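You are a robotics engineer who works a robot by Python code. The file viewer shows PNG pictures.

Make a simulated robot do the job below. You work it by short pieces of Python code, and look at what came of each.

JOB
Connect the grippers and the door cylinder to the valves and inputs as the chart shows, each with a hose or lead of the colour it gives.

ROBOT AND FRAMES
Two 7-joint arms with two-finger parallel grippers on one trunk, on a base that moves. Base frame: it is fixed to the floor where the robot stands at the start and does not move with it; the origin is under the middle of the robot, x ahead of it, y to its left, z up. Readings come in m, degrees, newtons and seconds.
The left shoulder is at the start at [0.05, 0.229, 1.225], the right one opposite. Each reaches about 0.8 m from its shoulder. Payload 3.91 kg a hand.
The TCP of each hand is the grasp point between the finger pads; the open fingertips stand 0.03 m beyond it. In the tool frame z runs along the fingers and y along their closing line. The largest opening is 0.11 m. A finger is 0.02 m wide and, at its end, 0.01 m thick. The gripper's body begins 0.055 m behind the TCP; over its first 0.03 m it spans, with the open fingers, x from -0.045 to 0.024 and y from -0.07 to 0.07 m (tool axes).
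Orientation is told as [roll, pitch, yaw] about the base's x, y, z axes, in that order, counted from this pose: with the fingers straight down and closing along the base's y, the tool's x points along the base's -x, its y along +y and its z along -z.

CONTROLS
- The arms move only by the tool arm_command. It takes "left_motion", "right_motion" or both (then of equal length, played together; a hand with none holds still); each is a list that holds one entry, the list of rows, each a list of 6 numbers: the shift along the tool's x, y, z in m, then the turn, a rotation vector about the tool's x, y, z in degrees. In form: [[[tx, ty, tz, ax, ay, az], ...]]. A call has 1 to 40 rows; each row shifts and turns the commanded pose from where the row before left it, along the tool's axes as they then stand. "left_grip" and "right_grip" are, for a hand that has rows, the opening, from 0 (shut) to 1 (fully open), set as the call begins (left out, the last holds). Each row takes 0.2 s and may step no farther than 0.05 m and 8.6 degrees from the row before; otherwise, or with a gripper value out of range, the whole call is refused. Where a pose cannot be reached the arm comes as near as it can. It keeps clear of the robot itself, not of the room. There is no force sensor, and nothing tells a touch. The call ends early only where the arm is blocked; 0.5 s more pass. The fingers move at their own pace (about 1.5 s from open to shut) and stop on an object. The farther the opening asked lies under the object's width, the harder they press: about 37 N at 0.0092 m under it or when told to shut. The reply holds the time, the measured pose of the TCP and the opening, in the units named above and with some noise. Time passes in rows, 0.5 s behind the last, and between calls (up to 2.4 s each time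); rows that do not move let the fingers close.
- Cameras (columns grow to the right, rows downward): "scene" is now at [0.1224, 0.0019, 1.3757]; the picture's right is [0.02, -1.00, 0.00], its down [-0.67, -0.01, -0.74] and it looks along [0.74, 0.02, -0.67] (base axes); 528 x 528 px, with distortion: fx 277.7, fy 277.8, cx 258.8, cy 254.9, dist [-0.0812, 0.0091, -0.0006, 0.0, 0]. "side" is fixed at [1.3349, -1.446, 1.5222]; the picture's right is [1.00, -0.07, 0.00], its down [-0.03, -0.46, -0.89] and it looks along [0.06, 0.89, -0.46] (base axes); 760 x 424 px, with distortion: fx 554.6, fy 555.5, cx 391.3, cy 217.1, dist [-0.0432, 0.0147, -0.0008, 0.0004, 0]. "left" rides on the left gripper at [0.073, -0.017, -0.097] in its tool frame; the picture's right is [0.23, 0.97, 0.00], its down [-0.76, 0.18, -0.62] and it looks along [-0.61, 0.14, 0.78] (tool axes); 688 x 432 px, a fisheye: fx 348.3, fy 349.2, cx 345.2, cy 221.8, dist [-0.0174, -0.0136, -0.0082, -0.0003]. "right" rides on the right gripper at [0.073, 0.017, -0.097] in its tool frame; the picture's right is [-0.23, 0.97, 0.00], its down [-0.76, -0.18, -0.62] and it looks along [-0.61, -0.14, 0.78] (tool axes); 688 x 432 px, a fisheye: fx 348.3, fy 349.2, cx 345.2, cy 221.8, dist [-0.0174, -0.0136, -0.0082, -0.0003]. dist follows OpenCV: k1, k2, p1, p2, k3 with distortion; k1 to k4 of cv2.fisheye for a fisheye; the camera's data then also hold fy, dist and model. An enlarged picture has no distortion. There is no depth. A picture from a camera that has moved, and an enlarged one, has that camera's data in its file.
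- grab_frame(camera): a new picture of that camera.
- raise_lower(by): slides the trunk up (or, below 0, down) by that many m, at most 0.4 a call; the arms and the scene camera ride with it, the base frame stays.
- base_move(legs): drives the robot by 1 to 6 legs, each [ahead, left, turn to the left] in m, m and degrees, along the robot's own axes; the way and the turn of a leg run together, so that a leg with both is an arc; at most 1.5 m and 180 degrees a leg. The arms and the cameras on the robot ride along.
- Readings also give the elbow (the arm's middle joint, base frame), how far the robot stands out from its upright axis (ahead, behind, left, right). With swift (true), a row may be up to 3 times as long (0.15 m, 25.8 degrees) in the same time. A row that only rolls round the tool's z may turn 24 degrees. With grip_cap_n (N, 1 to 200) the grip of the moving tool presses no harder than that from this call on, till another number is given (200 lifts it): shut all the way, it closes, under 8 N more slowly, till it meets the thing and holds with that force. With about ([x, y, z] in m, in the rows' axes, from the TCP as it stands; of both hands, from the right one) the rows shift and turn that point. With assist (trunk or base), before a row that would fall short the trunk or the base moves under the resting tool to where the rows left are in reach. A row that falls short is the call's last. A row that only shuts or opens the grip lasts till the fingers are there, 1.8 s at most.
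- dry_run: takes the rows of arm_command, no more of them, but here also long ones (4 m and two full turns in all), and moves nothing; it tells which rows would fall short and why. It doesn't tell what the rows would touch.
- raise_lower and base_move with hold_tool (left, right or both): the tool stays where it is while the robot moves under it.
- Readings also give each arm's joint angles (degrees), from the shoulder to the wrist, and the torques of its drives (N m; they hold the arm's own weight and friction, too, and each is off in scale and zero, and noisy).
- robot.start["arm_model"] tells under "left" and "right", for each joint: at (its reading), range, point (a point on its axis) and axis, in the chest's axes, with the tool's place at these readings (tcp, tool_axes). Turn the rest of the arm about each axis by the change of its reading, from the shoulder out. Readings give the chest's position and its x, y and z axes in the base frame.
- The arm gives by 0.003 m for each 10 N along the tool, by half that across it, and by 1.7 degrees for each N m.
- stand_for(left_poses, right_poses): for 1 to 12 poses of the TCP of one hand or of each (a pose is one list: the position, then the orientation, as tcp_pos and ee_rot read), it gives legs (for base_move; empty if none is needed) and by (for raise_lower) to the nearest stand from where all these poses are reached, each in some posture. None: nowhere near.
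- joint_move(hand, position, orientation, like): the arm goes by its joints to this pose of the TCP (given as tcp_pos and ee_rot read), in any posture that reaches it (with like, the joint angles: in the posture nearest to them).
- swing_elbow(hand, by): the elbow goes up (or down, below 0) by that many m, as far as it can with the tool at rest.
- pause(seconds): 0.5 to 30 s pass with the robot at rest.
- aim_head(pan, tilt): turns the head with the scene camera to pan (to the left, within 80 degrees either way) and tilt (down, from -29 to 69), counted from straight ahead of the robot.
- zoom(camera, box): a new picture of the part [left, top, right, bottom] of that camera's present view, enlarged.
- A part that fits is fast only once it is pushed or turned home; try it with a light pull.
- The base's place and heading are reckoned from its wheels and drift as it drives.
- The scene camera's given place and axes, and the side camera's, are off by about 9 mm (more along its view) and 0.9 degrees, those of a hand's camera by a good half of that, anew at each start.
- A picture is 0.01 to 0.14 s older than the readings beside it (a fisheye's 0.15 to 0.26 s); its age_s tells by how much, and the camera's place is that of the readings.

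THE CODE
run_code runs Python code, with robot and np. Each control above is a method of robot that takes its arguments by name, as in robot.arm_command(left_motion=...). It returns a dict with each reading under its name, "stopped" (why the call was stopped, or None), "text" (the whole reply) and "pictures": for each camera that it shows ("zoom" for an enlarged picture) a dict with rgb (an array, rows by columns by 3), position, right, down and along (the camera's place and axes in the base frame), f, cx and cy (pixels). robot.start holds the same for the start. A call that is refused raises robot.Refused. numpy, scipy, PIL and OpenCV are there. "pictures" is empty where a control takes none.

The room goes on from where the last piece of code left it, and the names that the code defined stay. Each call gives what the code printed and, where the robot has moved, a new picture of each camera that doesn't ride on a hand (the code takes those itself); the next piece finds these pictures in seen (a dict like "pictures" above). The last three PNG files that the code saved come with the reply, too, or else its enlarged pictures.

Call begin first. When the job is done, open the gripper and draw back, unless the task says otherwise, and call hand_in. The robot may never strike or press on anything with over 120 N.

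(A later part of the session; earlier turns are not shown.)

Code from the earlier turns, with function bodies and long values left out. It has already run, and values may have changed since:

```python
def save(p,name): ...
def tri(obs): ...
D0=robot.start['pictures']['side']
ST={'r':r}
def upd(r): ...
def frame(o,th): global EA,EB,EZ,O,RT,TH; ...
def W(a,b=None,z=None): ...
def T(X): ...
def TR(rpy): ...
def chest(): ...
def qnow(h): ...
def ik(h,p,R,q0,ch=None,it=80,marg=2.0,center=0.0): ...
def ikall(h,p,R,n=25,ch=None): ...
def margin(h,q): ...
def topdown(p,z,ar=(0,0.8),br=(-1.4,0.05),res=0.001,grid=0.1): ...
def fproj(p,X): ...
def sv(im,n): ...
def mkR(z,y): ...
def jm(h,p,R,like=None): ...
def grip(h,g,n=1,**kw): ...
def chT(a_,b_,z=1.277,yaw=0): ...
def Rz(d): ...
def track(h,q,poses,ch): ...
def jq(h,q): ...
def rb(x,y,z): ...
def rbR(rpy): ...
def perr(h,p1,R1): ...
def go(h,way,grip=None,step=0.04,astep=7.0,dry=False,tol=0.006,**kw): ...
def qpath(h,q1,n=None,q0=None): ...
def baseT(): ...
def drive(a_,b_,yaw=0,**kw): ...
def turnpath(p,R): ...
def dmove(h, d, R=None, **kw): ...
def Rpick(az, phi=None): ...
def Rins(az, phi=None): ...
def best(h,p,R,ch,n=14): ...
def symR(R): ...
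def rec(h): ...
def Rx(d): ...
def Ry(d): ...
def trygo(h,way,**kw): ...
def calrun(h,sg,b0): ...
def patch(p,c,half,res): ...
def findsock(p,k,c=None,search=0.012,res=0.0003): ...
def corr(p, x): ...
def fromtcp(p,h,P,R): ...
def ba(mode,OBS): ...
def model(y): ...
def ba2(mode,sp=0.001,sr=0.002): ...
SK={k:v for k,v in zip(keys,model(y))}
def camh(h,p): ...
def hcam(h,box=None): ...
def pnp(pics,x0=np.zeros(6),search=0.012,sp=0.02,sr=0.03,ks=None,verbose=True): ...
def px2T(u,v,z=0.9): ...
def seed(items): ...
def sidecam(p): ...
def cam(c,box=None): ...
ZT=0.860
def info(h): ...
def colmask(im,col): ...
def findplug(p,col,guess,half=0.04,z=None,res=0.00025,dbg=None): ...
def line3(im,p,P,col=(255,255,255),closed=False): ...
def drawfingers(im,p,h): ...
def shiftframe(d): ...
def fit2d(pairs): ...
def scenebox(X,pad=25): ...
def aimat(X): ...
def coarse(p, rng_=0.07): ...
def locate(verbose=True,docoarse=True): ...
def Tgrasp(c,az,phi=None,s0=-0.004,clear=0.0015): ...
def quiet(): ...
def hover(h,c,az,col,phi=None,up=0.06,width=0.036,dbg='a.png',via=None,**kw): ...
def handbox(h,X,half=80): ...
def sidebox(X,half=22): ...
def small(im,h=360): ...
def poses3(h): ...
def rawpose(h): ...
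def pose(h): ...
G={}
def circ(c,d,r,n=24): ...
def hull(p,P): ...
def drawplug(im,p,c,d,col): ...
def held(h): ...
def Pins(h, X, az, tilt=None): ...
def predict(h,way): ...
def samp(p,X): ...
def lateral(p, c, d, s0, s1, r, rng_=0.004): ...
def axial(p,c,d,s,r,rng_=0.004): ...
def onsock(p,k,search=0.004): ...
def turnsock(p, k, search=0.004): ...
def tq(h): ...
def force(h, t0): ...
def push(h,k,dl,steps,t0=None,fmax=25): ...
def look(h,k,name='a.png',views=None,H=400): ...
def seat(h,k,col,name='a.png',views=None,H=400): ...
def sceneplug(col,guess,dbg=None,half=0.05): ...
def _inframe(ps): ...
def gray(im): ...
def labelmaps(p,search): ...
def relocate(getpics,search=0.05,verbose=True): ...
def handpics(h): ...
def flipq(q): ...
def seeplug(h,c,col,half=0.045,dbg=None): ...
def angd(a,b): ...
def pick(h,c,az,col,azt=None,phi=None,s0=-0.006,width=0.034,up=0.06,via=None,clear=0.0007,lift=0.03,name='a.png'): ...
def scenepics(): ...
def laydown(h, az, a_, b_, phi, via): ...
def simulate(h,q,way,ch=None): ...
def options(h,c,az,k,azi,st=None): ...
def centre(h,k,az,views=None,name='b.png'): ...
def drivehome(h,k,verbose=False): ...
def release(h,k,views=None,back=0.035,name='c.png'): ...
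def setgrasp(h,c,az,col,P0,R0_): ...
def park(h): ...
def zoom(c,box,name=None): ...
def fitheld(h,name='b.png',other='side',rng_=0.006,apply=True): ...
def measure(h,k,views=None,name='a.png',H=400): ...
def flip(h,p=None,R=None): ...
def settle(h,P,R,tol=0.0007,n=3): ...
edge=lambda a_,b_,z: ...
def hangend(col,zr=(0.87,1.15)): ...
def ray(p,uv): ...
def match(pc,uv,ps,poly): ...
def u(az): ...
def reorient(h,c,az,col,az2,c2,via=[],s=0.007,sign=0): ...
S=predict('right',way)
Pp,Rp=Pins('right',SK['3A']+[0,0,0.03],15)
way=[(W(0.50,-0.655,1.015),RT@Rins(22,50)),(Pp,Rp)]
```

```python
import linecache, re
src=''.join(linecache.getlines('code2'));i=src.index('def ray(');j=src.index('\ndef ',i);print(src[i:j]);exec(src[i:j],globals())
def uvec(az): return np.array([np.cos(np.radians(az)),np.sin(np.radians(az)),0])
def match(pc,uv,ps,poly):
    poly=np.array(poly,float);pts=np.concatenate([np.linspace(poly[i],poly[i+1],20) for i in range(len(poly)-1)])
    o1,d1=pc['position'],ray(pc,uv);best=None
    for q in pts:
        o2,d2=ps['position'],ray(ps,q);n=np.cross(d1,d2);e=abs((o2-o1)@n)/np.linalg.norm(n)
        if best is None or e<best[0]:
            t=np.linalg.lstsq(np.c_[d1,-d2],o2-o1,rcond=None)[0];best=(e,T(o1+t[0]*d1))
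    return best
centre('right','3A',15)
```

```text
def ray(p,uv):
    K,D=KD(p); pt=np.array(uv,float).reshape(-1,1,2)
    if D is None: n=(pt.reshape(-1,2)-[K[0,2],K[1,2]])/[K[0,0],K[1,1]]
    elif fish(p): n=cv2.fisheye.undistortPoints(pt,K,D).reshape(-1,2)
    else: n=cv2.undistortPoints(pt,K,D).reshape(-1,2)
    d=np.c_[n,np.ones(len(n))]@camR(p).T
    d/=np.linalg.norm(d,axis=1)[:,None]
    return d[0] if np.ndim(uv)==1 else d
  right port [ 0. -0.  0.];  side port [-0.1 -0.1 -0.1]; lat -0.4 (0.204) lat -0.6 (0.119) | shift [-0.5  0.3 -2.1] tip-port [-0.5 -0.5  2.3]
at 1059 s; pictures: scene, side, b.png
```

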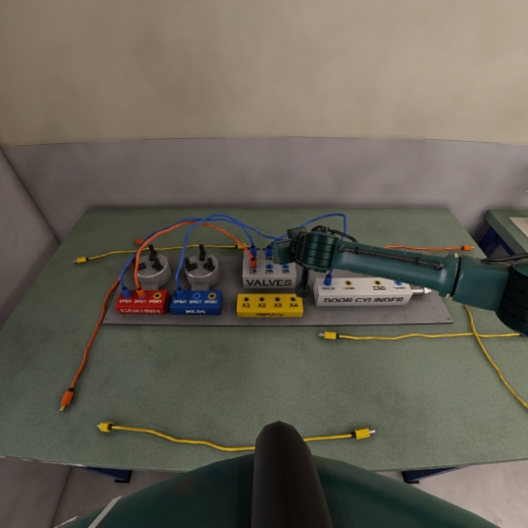

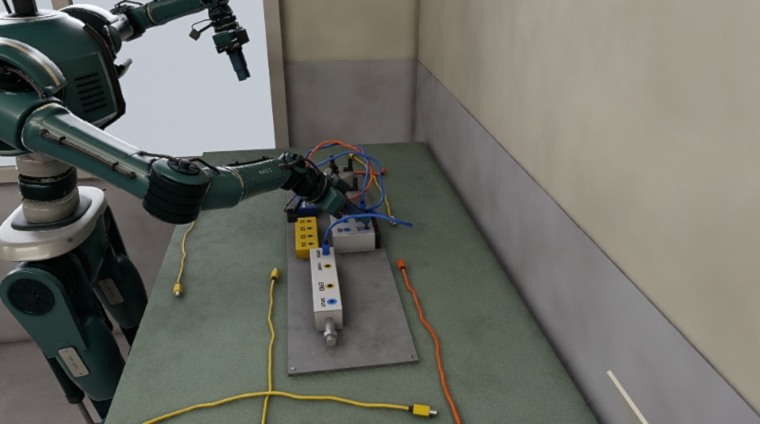

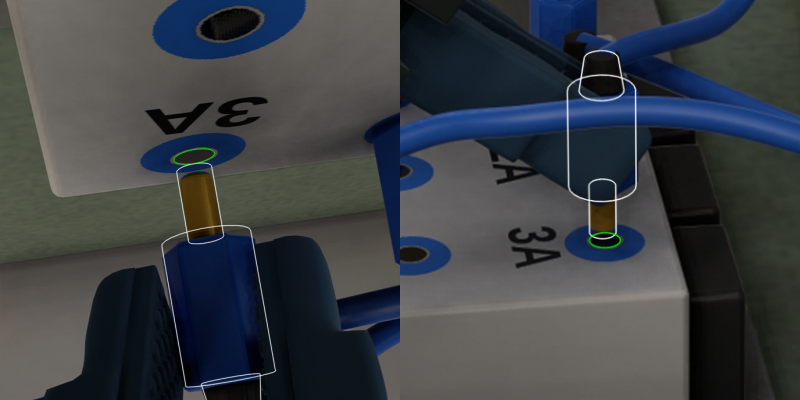

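```python
G['right']['dl']=G['right']['dl']+[0,0,0.0013];G['right']['err']=G['right']['err']+[0,0,0.0013]
drivehome('right','3A');release('right','3A');info('right')
```

```text
push 2.5/0 0.0/-0 -1.1/-1 -1.9/-3 -2.8/-6 -5.0/-6 -6.3/-8 -7.3/-10 -7.4/-12 -7.4/-16 -10.7/-12 -12.5/-14 -12.0/-18
  pull -12.6/-14 -10.8/-10 -11.3/-4 -11.5/-5 -11.1/2 -12.4/4
right T [ 0.372 -0.684  1.072] z [ 0.74  0.2  -0.65] w 0.0213 q [73, 38, -87, 113, 29, -66, 70] elb [ 0.136 -1.005  1.21 ]
at 1074 s; pictures: scene, side, c.png
```

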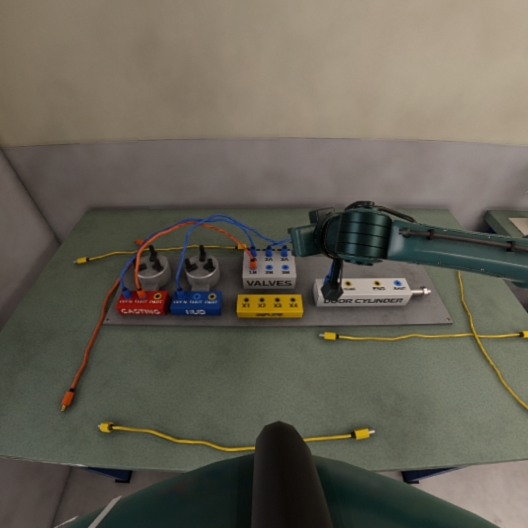

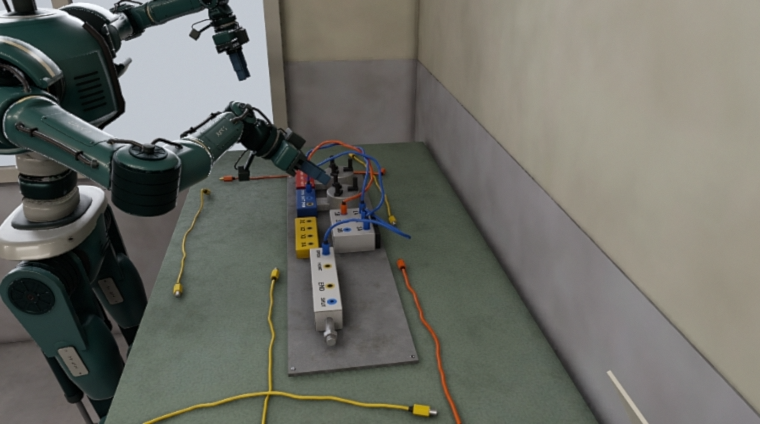

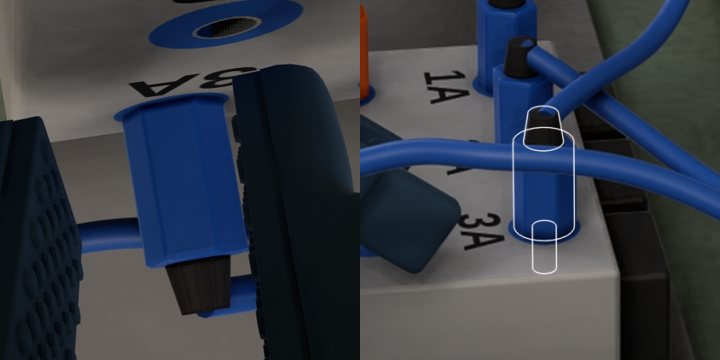

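```python
park('right');aimat([0.5,-1.1,0.86]);upd(robot.pause(seconds=0.5))
c,az,sc=sceneplug('orange',(0.555,-1.21),dbg='a.png');print(c,az,sc)
for st in [(-0.175,-0.96,1.155,40),(-0.175,-0.96,1.2,40),(-0.18,-0.92,1.155,35)]:
    ch=chT(*st);print(st)
    for azt in (az,az+12,az-12):
        P,R=Tgrasp(c,azt,s0=-0.006)
        for sg in (1,-1):
            out=[]
            for q7 in (-120,0,120):
                q,e=ik('right',W(P+[0,0,0.03]),RT@R,[85,45,-110,45,-85 if sg>0 else 95,90*sg,q7],ch,it=60)
                if e<1e-3 and q[5]*sg>0: out.append((round(margin('right',q)),q.round().astype(int).tolist()))
            print('  ',azt,sg,max(out) if out else None)
```

```text
[ 0.556 -1.214  0.867] -90.0 0.7696805596351624
(-0.175, -0.96, 1.155, 40)
   -90.0 1 (20, [96, 60, -124, 56, -107, 95, 128])
   -90.0 -1 (21, [97, 59, -126, 56, 74, -94, -52])
   -78.0 1 (22, [99, 66, -125, 69, -115, 91, 125])
   -78.0 -1 (23, [98, 66, -122, 69, 64, -92, -55])
   -102.0 1 (17, [90, 52, -123, 39, -100, 98, 128])
   -102.0 -1 (17, [91, 52, -123, 39, 80, -98, -52])
(-0.175, -0.96, 1.2, 40)
   -90.0 1 (24, [86, 57, -119, 52, -108, 91, 129])
   -90.0 -1 (25, [88, 57, -122, 52, 74, -90, -51])
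   -78.0 1 (28, [89, 64, -119, 65, -116, 87, 127])
   -78.0 -1 (24, [91, 63, -123, 65, 65, -86, -53])
   -102.0 1 (22, [83, 49, -122, 32, -97, 93, 127])
   -102.0 -1 (22, [83, 49, -121, 32, 82, -93, -53])
(-0.18, -0.92, 1.155, 35)
   -90.0 1 (23, [93, 53, -124, 48, -107, 91, 122])
   -90.0 -1 (23, [93, 53, -124, 48, 74, -91, -58])
   -78.0 1 (26, [94, 62, -118, 63, -118, 89, 119])
   -78.0 -1 (25, [96, 61, -122, 63, 65, -88, -60])
   -102.0 1 (20, [86, 43, -121, 25, -100, 95, 119])
   -102.0 -1 (21, [86, 43, -123, 24, 82, -94, -61])
at 1079 s; pictures: scene, side, a.png
```

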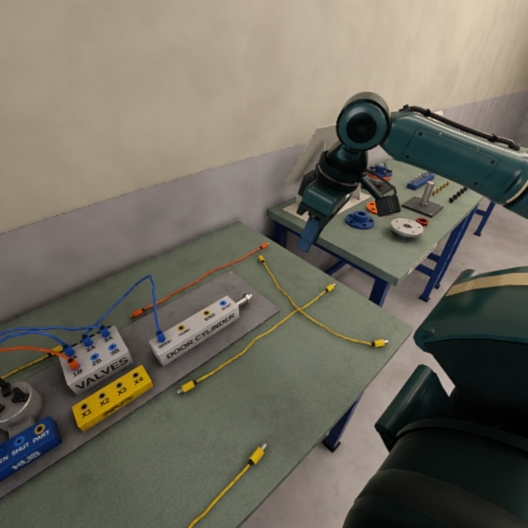

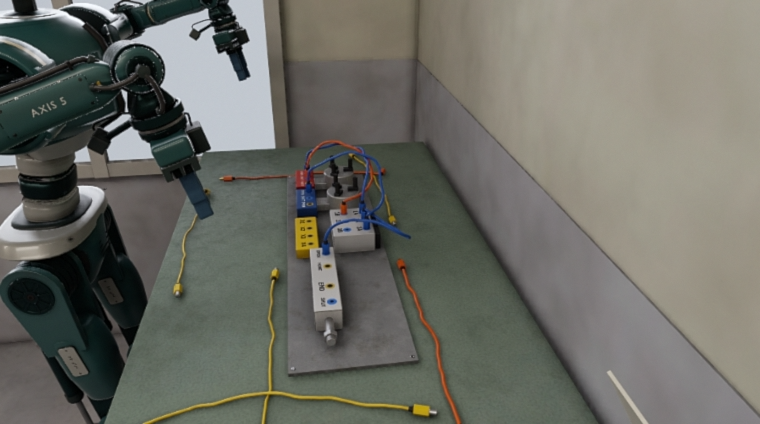

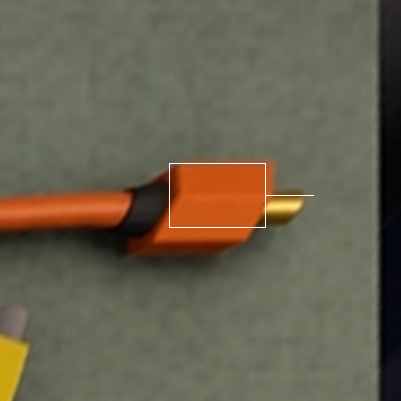

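```python
trygo('right',[(rb(0.36,-0.36,1.24),chest()[1]@Rins(15,15))])
drive(-0.28,-0.6,0);drive(-0.28,-0.96,0);drive(-0.28,-0.96,40);upd(robot.raise_lower(by=1.18-chest()[0][2]))
aimat([0.42,-0.62,0.89]);upd(robot.pause(seconds=0.5));relocate(scenepics)
drive(-0.18,-0.96,40);aimat([0.42,-0.66,0.89]);upd(robot.pause(seconds=0.5));relocate(scenepics);info('right');info('left');quiet()
```

```text
base [-0.278 -0.601 -0.17 ]
base [-0.285 -0.967 -0.07 ]
base [-0.28  -0.958 40.43 ]
coarse [ 7.288 -0.006  0.     0.5  ]
fine 19 labels [-0.     0.     0.002] median err 0.00013 base [-0.277 -0.953 39.928]
base [-0.18  -0.96  39.928]
coarse [7.349 0.002 0.    0.   ]
fine 19 labels [-0.    -0.    -0.012] median err 0.0001 base [-0.181 -0.96  39.94 ]
right T [ 0.327 -1.007  1.141] z [ 0.15  0.21 -0.97] w 0.0213 q [92, 84, -61, 122, 100, -102, 24] elb [ 0.238 -1.311  1.192]
left T [-0.157 -0.42   1.079] z [ 0.24  0.11 -0.97] w 0.0216 q [96, 93, -80, 122, 95, -90, 14] elb [-0.485 -0.51   1.182]
at 1095 s; pictures: scene, side
```

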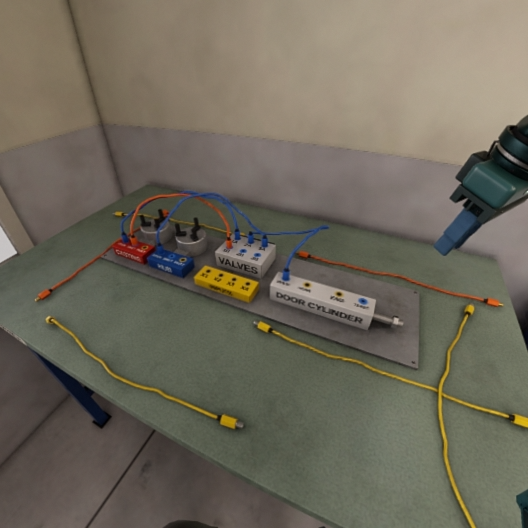

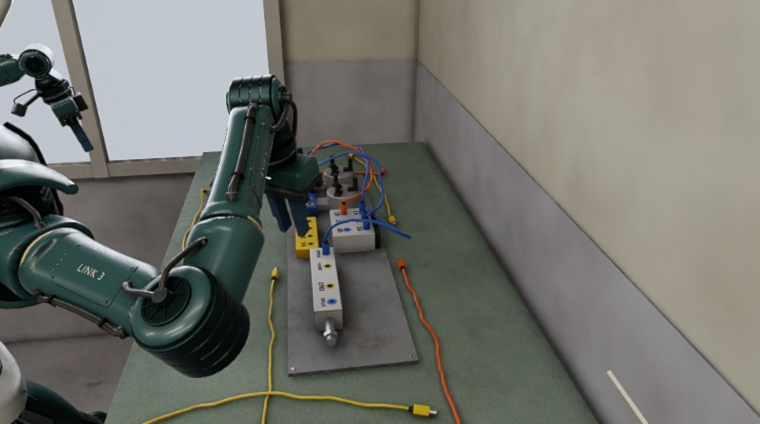

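```python
def sidebox(X,half=22):
    uv=fproj(sidecam(D0),X)[0];x=np.clip(uv[0],half*1.8,759-half*1.8);y=np.clip(uv[1],half,423-half);return [x-half*1.8,y-half,x+half*1.8,y+half]
c=np.array([0.553,-1.211,0.867]);az=-90
P,R=Tgrasp(c,az,s0=-0.006);via=[(W(0.47,-1.13,1.06),RT@Rins(80,0))]
S=predict('right',via+[(W(P+[0,0,0.06]),RT@R),(W(P),RT@R)]);print(S[::2].round(2))
if S[:,7].max()<0.002: pick('right',c,az,'orange',via=via)
```

```text
[[  89.81   86.3   -62.73  117.91   99.41 -101.52   14.73    0.      0.23   -1.32    1.19]
 [  86.93   87.99  -65.37  109.06   96.88 -101.82   -3.51    0.      0.23   -1.32    1.19]
 [  84.64   87.3   -67.66   98.72   93.29 -102.62  -21.03    0.      0.23   -1.32    1.18]
 [  82.92   84.69  -69.61   86.83   88.58 -103.29  -38.34    0.      0.24   -1.31    1.18]
 [  80.87   77.79  -73.8    79.03   75.47 -107.    -44.93    0.      0.26   -1.28    1.17]
 [  78.74   70.42  -79.57   69.29   62.92 -107.43  -51.46    0.      0.28   -1.25    1.16]
 [  75.94   61.57  -86.38   55.66   52.02 -104.5   -57.48    0.      0.3    -1.2     1.14]
 [  69.49   57.43  -87.13   49.05   53.53  -97.22  -55.24    0.      0.3    -1.19    1.12]]
plug [ 0.553 -1.21 ] -89.0 1.11
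off mm [-1.5  0.4 -0. ] width 0.0148
right T [ 0.552 -1.19   0.92 ] z [ 0.02 -0.71 -0.71] w 0.0148 q [71, 60, -84, 54, 51, -101, -57] elb [ 0.295 -1.199  1.127]
at 1105 s; pictures: scene, side, a.png
```

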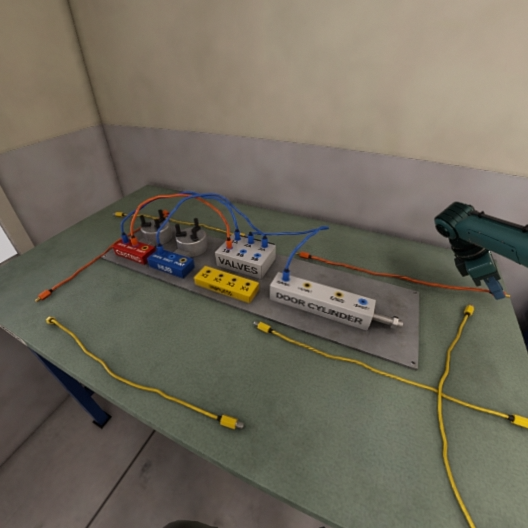

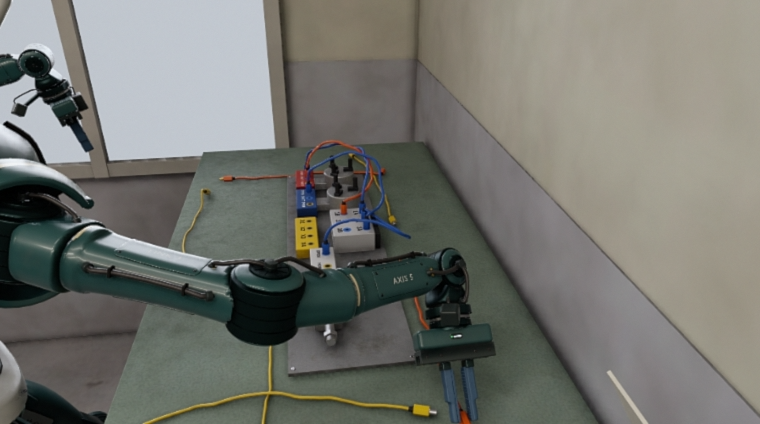

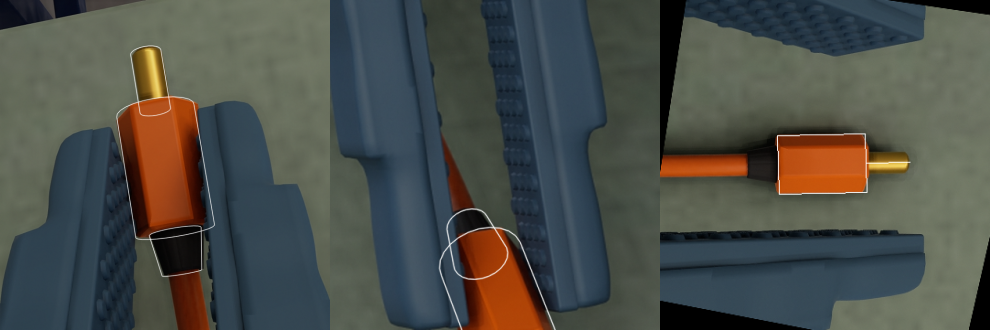

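```python
way=[(W(0.55,-1.18,1.02),RT@Rpick(-90,65)),(W(0.54,-1.15,1.17),RT@Rins(85,5)),(W(0.52,-1.11,1.30),RT@Rins(70,35)),(W(0.49,-1.10,1.40),RT@Rins(65,40))]
S=predict('right',way);print(S[::3].round(2))
trygo('right',way,step=0.02,astep=4);upd(robot.pause(seconds=2));info('right')
```

```text
[[  73.63   63.42  -82.02   57.82   53.8  -102.5   -57.95    0.      0.29   -1.21    1.14]
 [  81.59   68.92  -74.93   61.22   61.69 -107.23  -62.88    0.      0.28   -1.24    1.17]
 [  89.97   69.98  -68.11   59.09   68.73 -113.    -63.9     0.      0.28   -1.24    1.19]
 [ 112.77   69.06  -85.43   52.07   84.86 -113.    -62.1     0.      0.28   -1.25    1.23]
 [ 120.52   69.77  -80.39   52.54   93.51 -111.71  -48.2     0.      0.27   -1.25    1.25]
 [ 126.7    68.47  -75.15   53.34   96.79 -109.69  -35.22    0.      0.26   -1.25    1.27]
 [ 136.95   61.34  -76.18   47.     94.41 -113.    -29.63    0.      0.26   -1.24    1.31]]
right T [ 0.491 -1.099  1.399] z [ 0.27  0.58 -0.77] w 0.0148 q [131, 60, -64, 47, 87, -116, -30] elb [ 0.263 -1.228  1.3  ]
at 1113 s; pictures: scene, side
```

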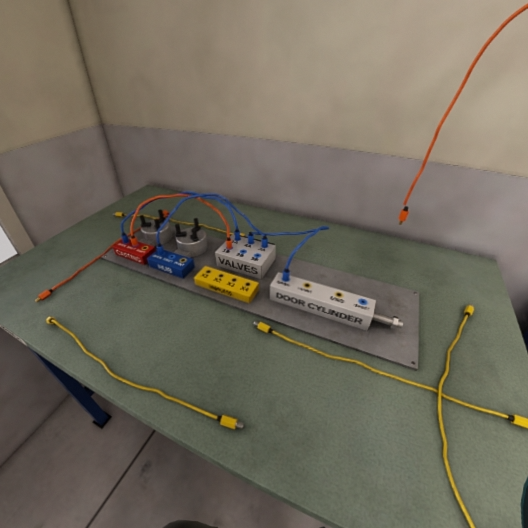

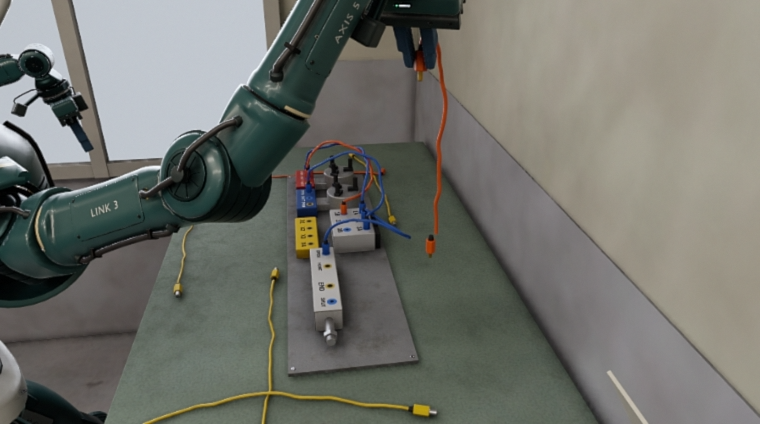

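```python
drive(-0.42,-0.96,40);upd(robot.raise_lower(by=1.277-chest()[0][2]))
way=[(rb(0.40,-0.30,1.42),chest()[1]@Rins(45,45)),(rb(0.33,-0.10,1.36),chest()[1]@Rins(85,45))]
S=predict('right',way);print(S[::3].round(2));trygo('right',way,step=0.02,astep=4)
drive(-0.42,-0.96,0);trygo('left',[(rb(0.33,0.42,1.22),chest()[1]@Rins(-10,15))]);drive(-0.42,-0.68,0);drive(-0.28,-0.68,0)
upd(robot.aim_head(pan=0,tilt=45));upd(robot.pause(seconds=1));relocate(scenepics);info('right');quiet()
```

```text
base [-0.422 -0.962 39.74 ]
[[ 131.88   64.58  -70.69   57.     96.95 -112.65  -23.94    0.      0.02   -1.25    1.38]
 [ 125.5    70.75  -68.33   78.34  108.14 -105.92  -12.65    0.      0.02   -1.27    1.35]
 [ 121.38   73.08  -67.81   94.    115.08  -96.92   -5.5     0.      0.02   -1.27    1.34]
 [ 118.17   72.22  -67.64  105.4   120.41  -88.37   -2.76    0.      0.02   -1.27    1.33]
 [ 114.87   68.17  -67.19  112.8   127.04  -81.84   -6.28    0.      0.03   -1.25    1.34]
 [ 111.5    60.13  -67.26  117.55  130.68  -75.36  -10.38    0.      0.05   -1.21    1.34]]
base [-0.421 -0.962  0.34 ]
base [-0.422 -0.683  0.24 ]
base [-0.274 -0.677  0.04 ]
coarse [ 6.309  0.001 -0.01  -0.75 ]
fine 16 labels [ 0.     0.    -0.032] median err 0.00011 base [-0.274 -0.677  0.822]
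right T [ 0.056 -0.777  1.361] z [ 0.05  0.71 -0.71] w 0.0148 q [105, 55, -61, 118, 129, -76, -10] elb [-0.039 -1.149  1.333]
at 1137 s; pictures: scene, side
```

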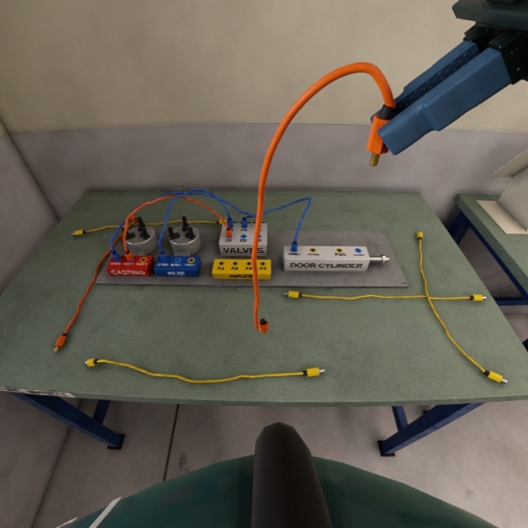

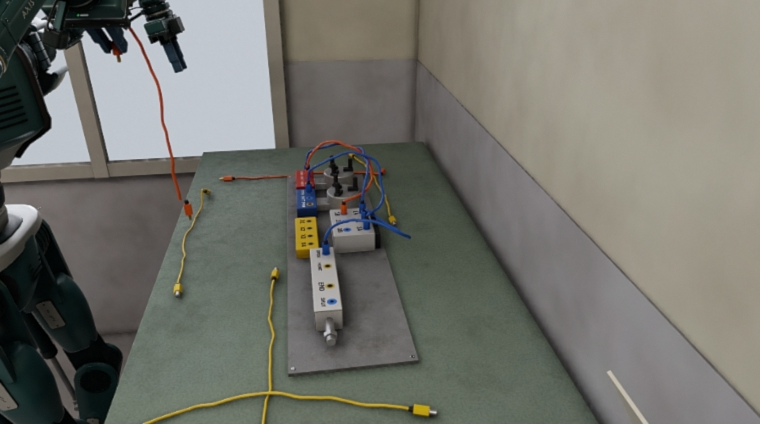

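```python
drive(-0.16,-0.68,0);upd(robot.pause(seconds=1));relocate(scenepics)
way=[(W(0.135,-0.745,1.29),RT@Rins(90,45))]
S=predict('right',way);print(S[-1].round(2));trygo('right',way,step=0.008,astep=2);upd(robot.pause(seconds=5));info('right');quiet()
```

```text
base [-0.159 -0.676  0.221]
coarse [6.806 0.002 0.    0.   ]
fine 18 labels [-0.    -0.001 -0.076] median err 0.00015 base [-0.161 -0.677  0.297]
[ 98.48  54.79 -64.91 131.24 122.11 -65.35  -8.09   0.     0.08  -1.15   1.31]
right T [ 0.133 -0.744  1.29 ] z [ 0.    0.71 -0.71] w 0.0148 q [98, 54, -64, 132, 121, -66, -7] elb [ 0.082 -1.151  1.314]
at 1153 s; pictures: scene, side
```

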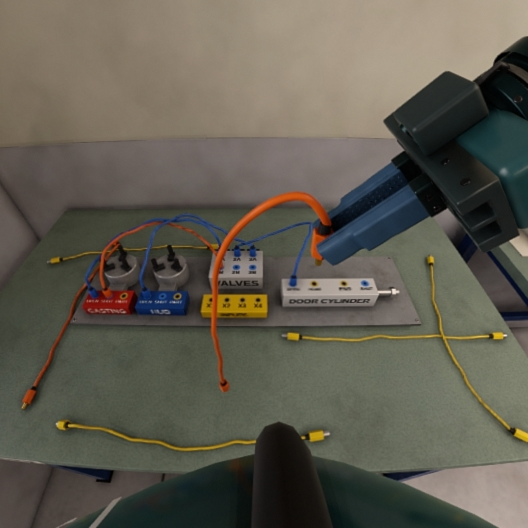

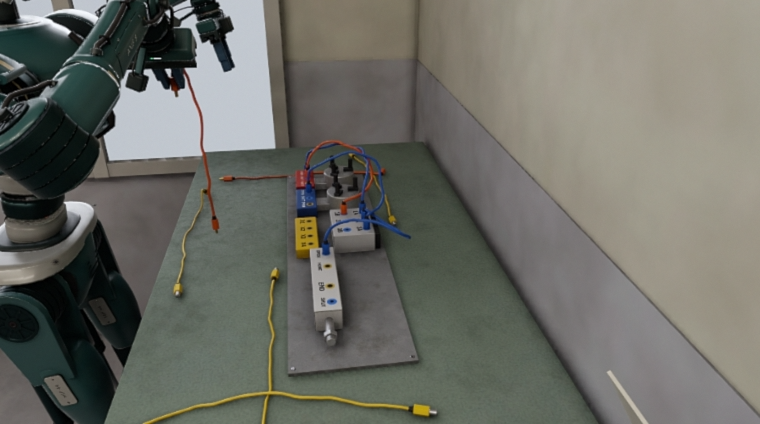

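```python
ps,pc=cam('side'),cam('scene');print(T(tri([(ps,(215,225)),(pc,(224,386))])[0]))
Pp,Rp=Pins('right',SK['DS']+[0,0,0.035],50)
way=[(W(0.135,-0.745,1.255),RT@Rins(90,45)),(W(0.138,-0.77,1.20),RT@Rins(90,45)),(W(0.19,-0.84,1.12),RT@Rins(85,45)),(W(0.28,-0.91,1.04),RT@Rins(65,45)),(Pp,Rp)]
S=predict('right',way);print(S[::3].round(2))
trygo('right',way,step=0.015,astep=3);info('right');fitheld('right',apply=False)
```

```text
[ 0.146 -0.611  0.925]
[[ 95.54  55.45 -65.11 133.25 119.24 -64.08  -7.93   0.     0.08  -1.16   1.3 ]
 [ 87.6   61.69 -68.78 137.29 114.14 -59.87 -14.66   0.     0.05  -1.17   1.28]
 [ 78.    70.8  -72.75 134.9  111.58 -56.22 -28.99   0.     0.01  -1.2    1.26]
 [ 70.46  75.54 -76.56 126.64 110.28 -51.05 -40.59   0.    -0.02  -1.21   1.25]
 [ 65.88  75.06 -79.55 116.8  106.67 -43.13 -41.03   0.    -0.02  -1.2    1.24]
 [ 63.97  68.99 -81.55 104.54 102.19 -36.73 -36.06   0.     0.01  -1.19   1.22]]
right T [ 0.372 -0.936  0.992] z [ 0.45  0.54 -0.71] w 0.0148 q [64, 63, -83, 95, 100, -34, -32] elb [ 0.033 -1.177  1.209]
held: c [-3.7  0.1 31.6] was [-1.7  0.  29.4] phi 58.6 was 45.0 side tilt 1.0
at 1161 s; pictures: scene, side, b.png
```

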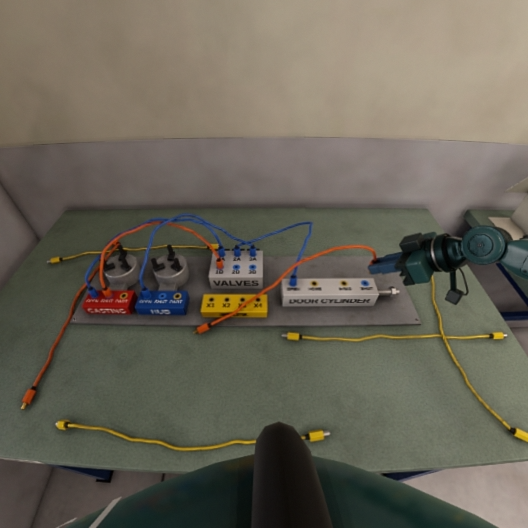

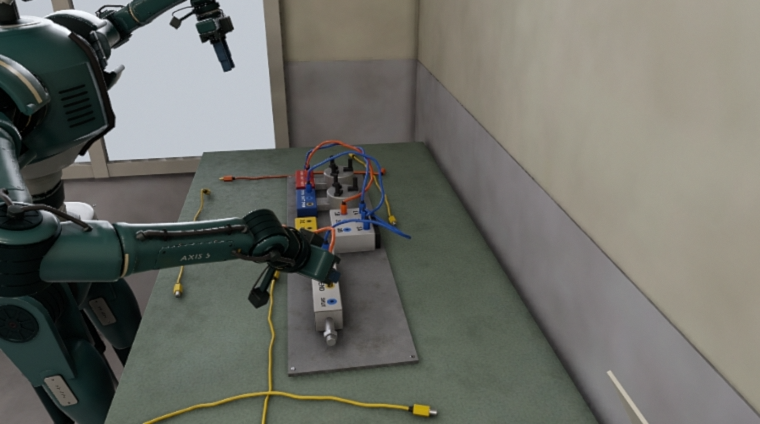

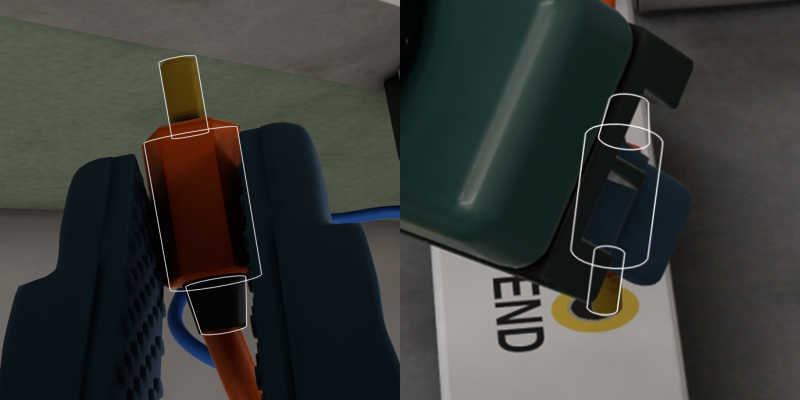

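```python
Pp,Rp=Pins('right',SK['DS']+[0,0,0.03],85)
S=predict('right',[(Pp,Rp)]);print(S[-1].round(2))
trygo('right',[(Pp,Rp)],step=0.015,astep=3);aimat(SK['DS']+[0,0.1,0]);upd(robot.pause(seconds=0.5))
centre('right','DS',85,views=['right','scene'])
```

```text
[ 63.73  49.96 -75.01  66.75 122.59 -67.14 -83.42   0.     0.08  -1.14   1.19]
  right port [ 0.7 -0.1  0. ];  scene port [-0.1  0.2 -0.1]; lat 0.4 (0.270) lat 1.4 (0.192) | shift [ 0.1 -1.7  0.7] tip-port [-0.7 -1.1  5.3]
  right port [ 0.2 -0.2 -0.5];  scene port [0.3 0.2 0.1]; lat -0.0 (0.269) lat 1.4 (0.204) | shift [-0.3 -1.5 -0. ] tip-port [-0.3  1.1  4. ]
  right port [ 0.6 -0.3 -0.5];  scene port [ 0.   0.2 -0. ]; lat 0.4 (0.264) lat 2.0 (0.210) | shift [ 0.  -2.3  0.2] tip-port [ 0.4 -0.2  4. ]
at 1171 s; pictures: scene, side, b.png
```

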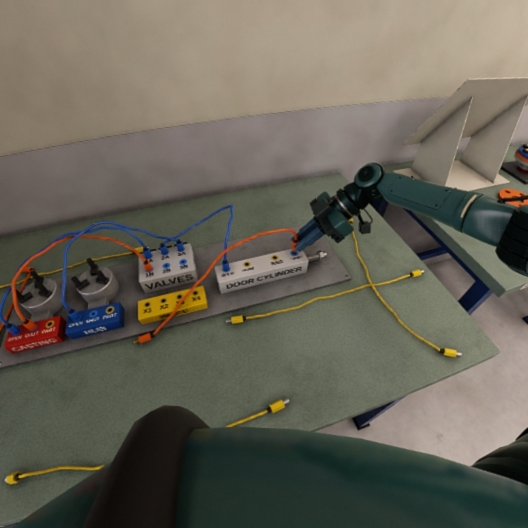

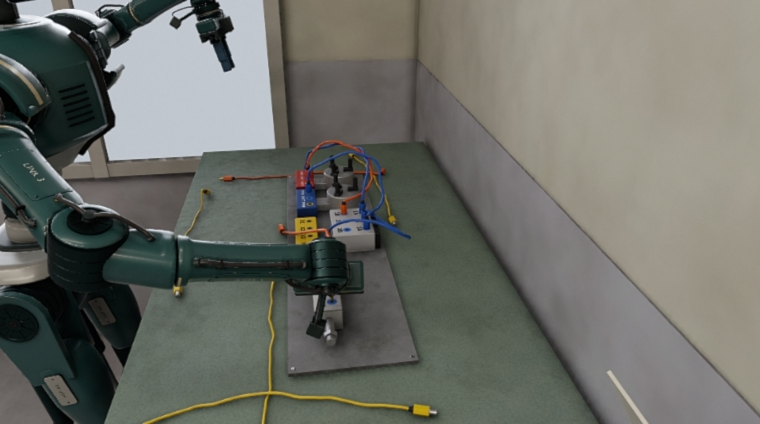

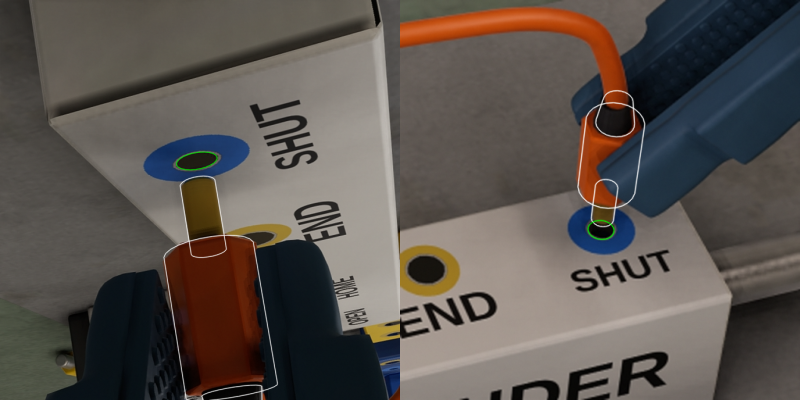

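```python
drivehome('right','DS');release('right','DS',views=['right','scene']);info('right')
c,az,sc=sceneplug('orange',(0.285,-0.56),dbg='a.png');print(c,az,sc)
```

```text
push 2.5/0 -0.0/1 -1.4/-1 -2.4/-3 -4.7/-4 -5.2/-6 -7.3/-8 -7.9/-11 -7.5/-13 -7.7/-15 -12.0/-12 -12.1/-18
  pull -11.7/-11 -11.7/-7 -12.1/-4 -12.3/-0 -11.7/0 -11.7/4
right T [ 0.377 -1.028  1.076] z [ 0.06  0.71 -0.7 ] w 0.0214 q [71, 57, -71, 62, 125, -82, -86] elb [ 0.063 -1.164  1.225]
[ 0.286 -0.542  0.867] 99.0 1.0206183195114136
at 1186 s; pictures: scene, side, c.png, a.png
```

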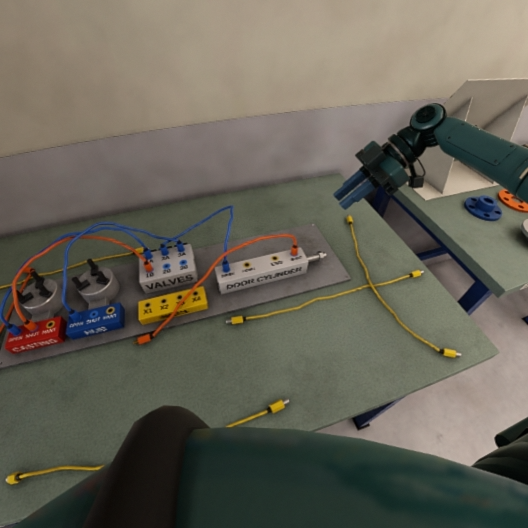

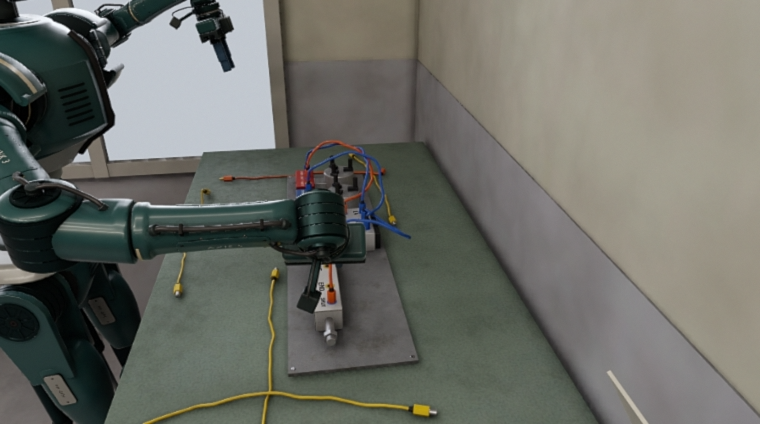

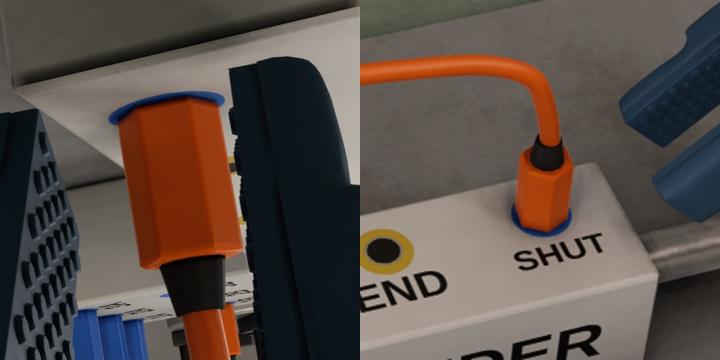

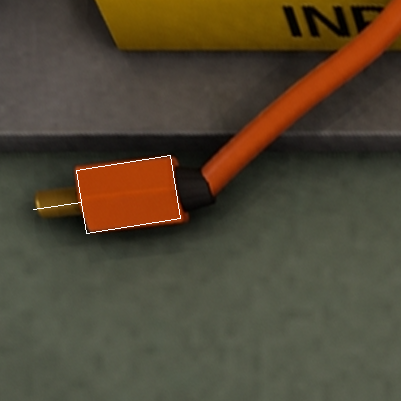

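```python
X=W(0.31,-1.03,0.866);p0=cam('scene');uv=fproj(p0,X)[0];pc=cam('scene',[uv[0]-22,uv[1]-22,uv[0]+22,uv[1]+22]);ps=cam('side',sidebox(X,20))
save(pc,'a.png');save(ps,'b.png')
```

```text
at 1186 s; pictures: a.png, b.png
```

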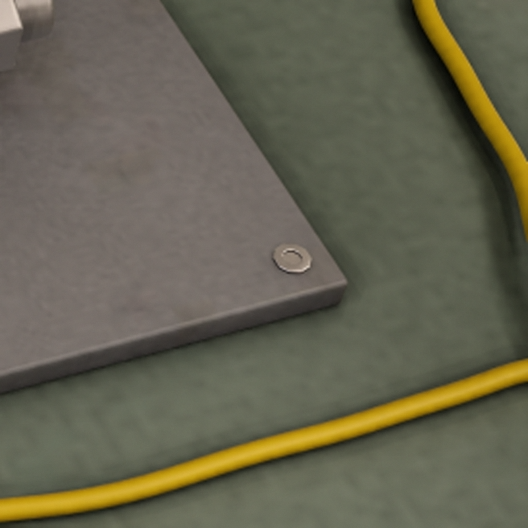

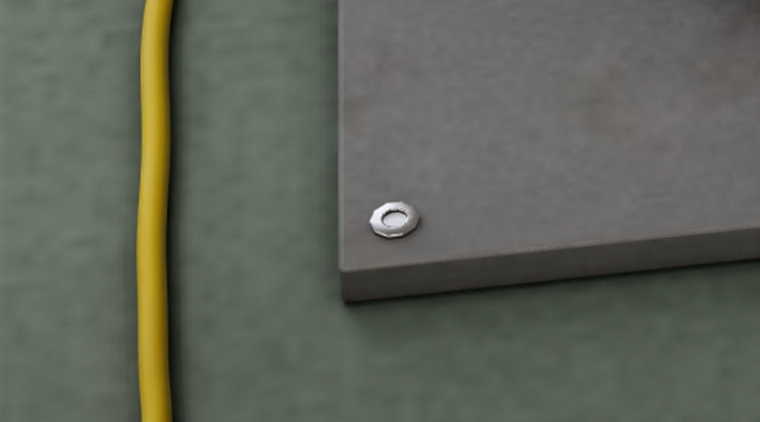

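```python
park('right')
h='left';Rv=lambda a:RT@Rpick(a,90)
P=np.array([0.2845,-0.538,0.8697+0.03])
way=[(W(0.24,-0.42,1.10),RT@Rins(-50,5)),(W(P+[0,0,0.05]),Rv(92))]
S=predict(h,way+[(W(P),Rv(92)),(W(0.22,-0.58,0.9),Rv(130))]);print(S[::3].round(2))
trygo(h,way,grip=0.028/0.11);c1,az1,sc=seeplug(h,c,'orange',dbg='a.png');print(c1,az1,sc)
for hh in ('left','right'): options(hh,(0.215,-0.59),128,'2B',-10)
```

```text
[[ 99.19  93.69 -75.68 123.4   98.57 -96.83  15.19   0.    -0.11  -0.14   1.28]
 [ 93.8   81.36 -81.17 124.19  94.99 -91.12  10.4    0.    -0.04  -0.15   1.28]
 [ 88.74  65.8  -85.89 119.29  90.68 -87.83   3.53   0.     0.04  -0.18   1.27]
 [ 82.81  53.98 -90.86 113.53  83.35 -82.68  -6.42   0.     0.09  -0.21   1.25]
 [ 77.73  41.18 -95.39 103.42  77.72 -78.44 -18.7    0.     0.13  -0.26   1.22]
 [ 71.43  34.67 -99.11  94.16  72.55 -71.99 -24.45   0.     0.14  -0.29   1.19]
 [ 68.79  34.01 -98.05 101.58  68.06 -74.69   6.65   0.     0.14  -0.3    1.18]]
[ 0.288 -0.542  0.867] 96.0 0.9850079417228699
left 1 err 0.0 margin 3 pick [75, -4, -120, 57, -79, 102, -169] ins [81, 24, -114, 90, -152, 50, -89] elbow b -0.49 -0.33
left -1 err 0.0 margin 5 pick [74, -3, -118, 57, 99, -103, 11] ins [79, 25, -111, 90, 27, -51, 89] elbow b -0.49 -0.33
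right 1 err 0.0 margin 10 pick [60, 11, -91, 68, -68, 62, -87] ins [84, -13, -126, 61, -129, 62, -71] elbow b -0.98 -0.82
right -1 err 0.0 margin 8 pick [62, 11, -95, 68, 115, -60, 92] ins [87, -15, -130, 61, 55, -60, 111] elbow b -0.98 -0.82
at 1193 s; pictures: scene, side, a.png
```

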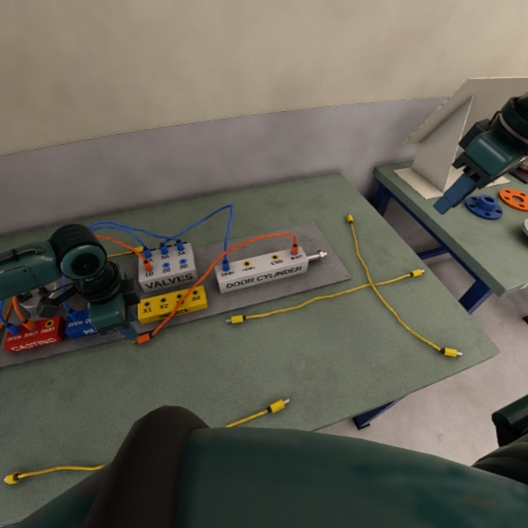

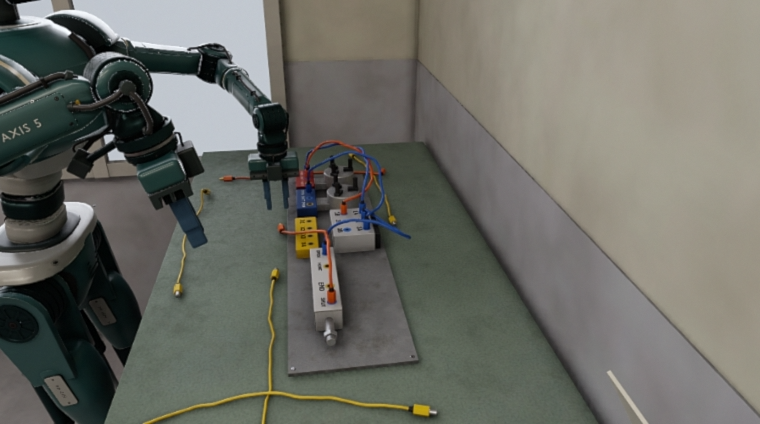

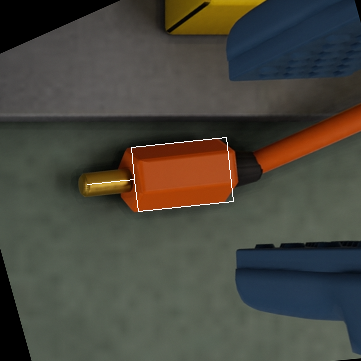

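```python
P=np.array([0.287,-0.539,0.8695+0.03])
go(h,[(W(P+[0,0,0.015]),Rv(92))],step=0.015);go(h,[(W(P),Rv(92))],step=0.005)
P1=P+[-0.017,0,0];go(h,[(W(P1),Rv(92))],step=0.004)
P1=np.array([0.270,-0.539,ZT+0.0325]);go(h,[(W(P1),Rv(92))],step=0.004);print(settle(h,W(P1),Rv(92),tol=0.001,n=2))
a_=cam(h,handbox(h,W(0.275,-0.54,0.867),70))
grip(h,0,grip_cap_n=15);print('w',ST['r'][h+'_gripper_width'])
b_=cam(h,handbox(h,W(0.275,-0.54,0.867),70));sv(np.hstack([small(a_['rgb'],400),small(b_['rgb'],400)]),'a.png')
```

```text
(np.float64(0.0007641316353216565), np.float64(0.22608113434463392))
w 0.015
at 1199 s; pictures: scene, side, a.png
```

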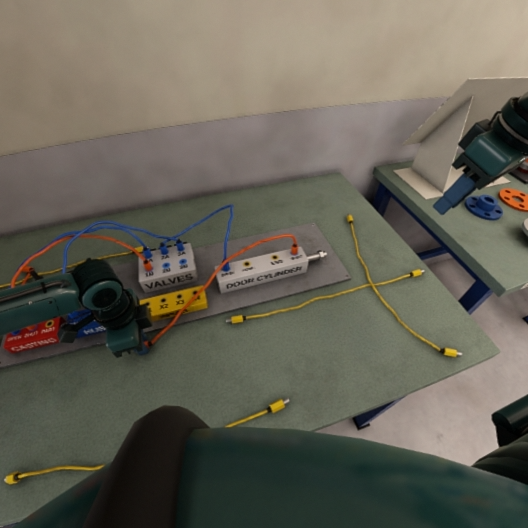

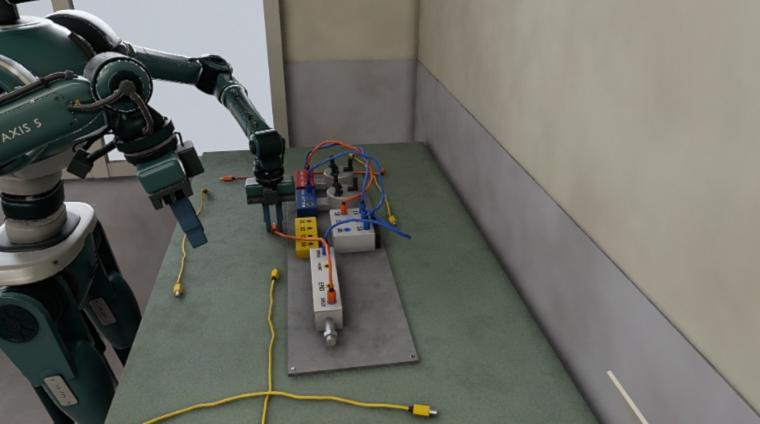

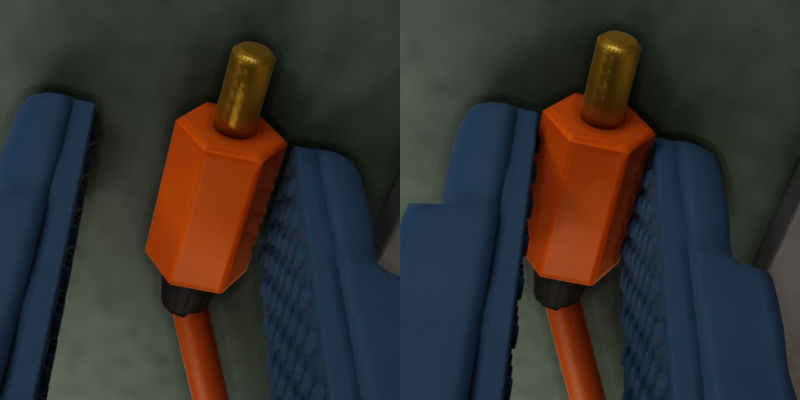

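```python
P2=np.array([0.222,-0.56,ZT+0.0325])
go(h,[(W(P1+[0,0,0.006]),Rv(92)),(W(P2+[0,0,0.006]),Rv(122)),(W(P2),Rv(122))],step=0.008,astep=5);grip(h,0.028/0.11,grip_cap_n=200)
go(h,[(W(P2+[0,0,0.06]),Rv(122))],step=0.015);c,az,sc=seeplug(h,P2,'orange',dbg='a.png');print(c,az,sc)
for hh in ('left','right'): options(hh,c,az,'2B',-10)
```

```text
[ 0.222 -0.56   0.867] 122.0 0.9936231970787048
left 1 err 0.006 margin 2 pick [72, 3, -114, 65, -90, 105, -170] ins [73, 26, -103, 90, -155, 54, -98] elbow b -0.46 -0.32
left -1 err 0.0 margin 5 pick [74, 1, -118, 63, 94, -102, 8] ins [76, 25, -108, 90, 26, -52, 86] elbow b -0.47 -0.32
right 1 err 0.0 margin 9 pick [59, 8, -90, 66, -70, 57, -80] ins [85, -14, -127, 61, -128, 62, -70] elbow b -0.96 -0.82
right -1 err 0.0 margin 8 pick [61, 8, -94, 66, 114, -55, 99] ins [87, -15, -131, 61, 56, -60, 112] elbow b -0.96 -0.81
at 1203 s; pictures: scene, side, a.png
```

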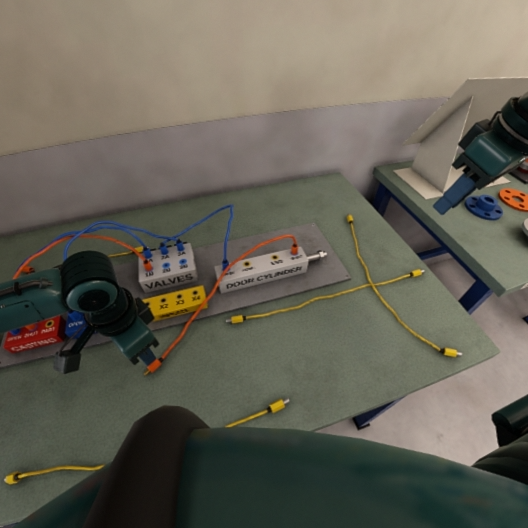

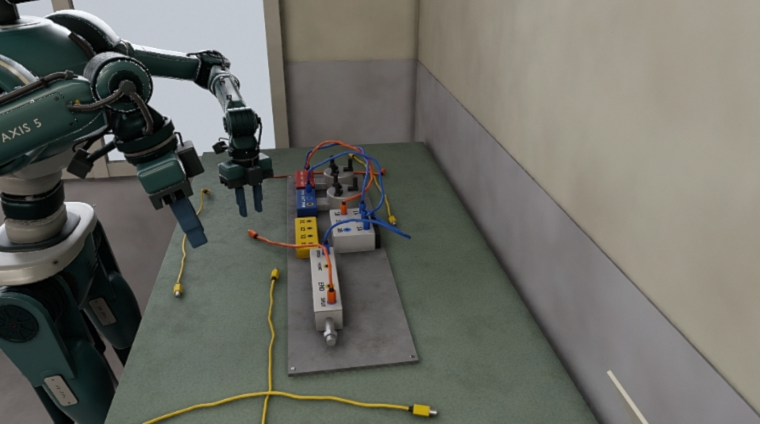

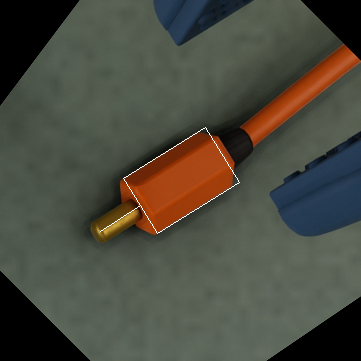

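```python
P,R=Tgrasp(c,az,48,s0=-0.006)
pick('left',c,az,'orange',phi=48,up=0.045,via=[(W(P+[0,0,0.07]),RT@Rpick(az,70))])
```

```text
plug [ 0.221 -0.559] 122.0 1.1
off mm [-0.3 -0.4  0.6] width 0.0146
left T [ 0.23  -0.575  0.921] z [-0.36  0.56 -0.74] w 0.0146 q [77, 6, -113, 72, 93, -104, 11] elb [ 0.191 -0.438  1.198]
at 1210 s; pictures: scene, side, a.png
```

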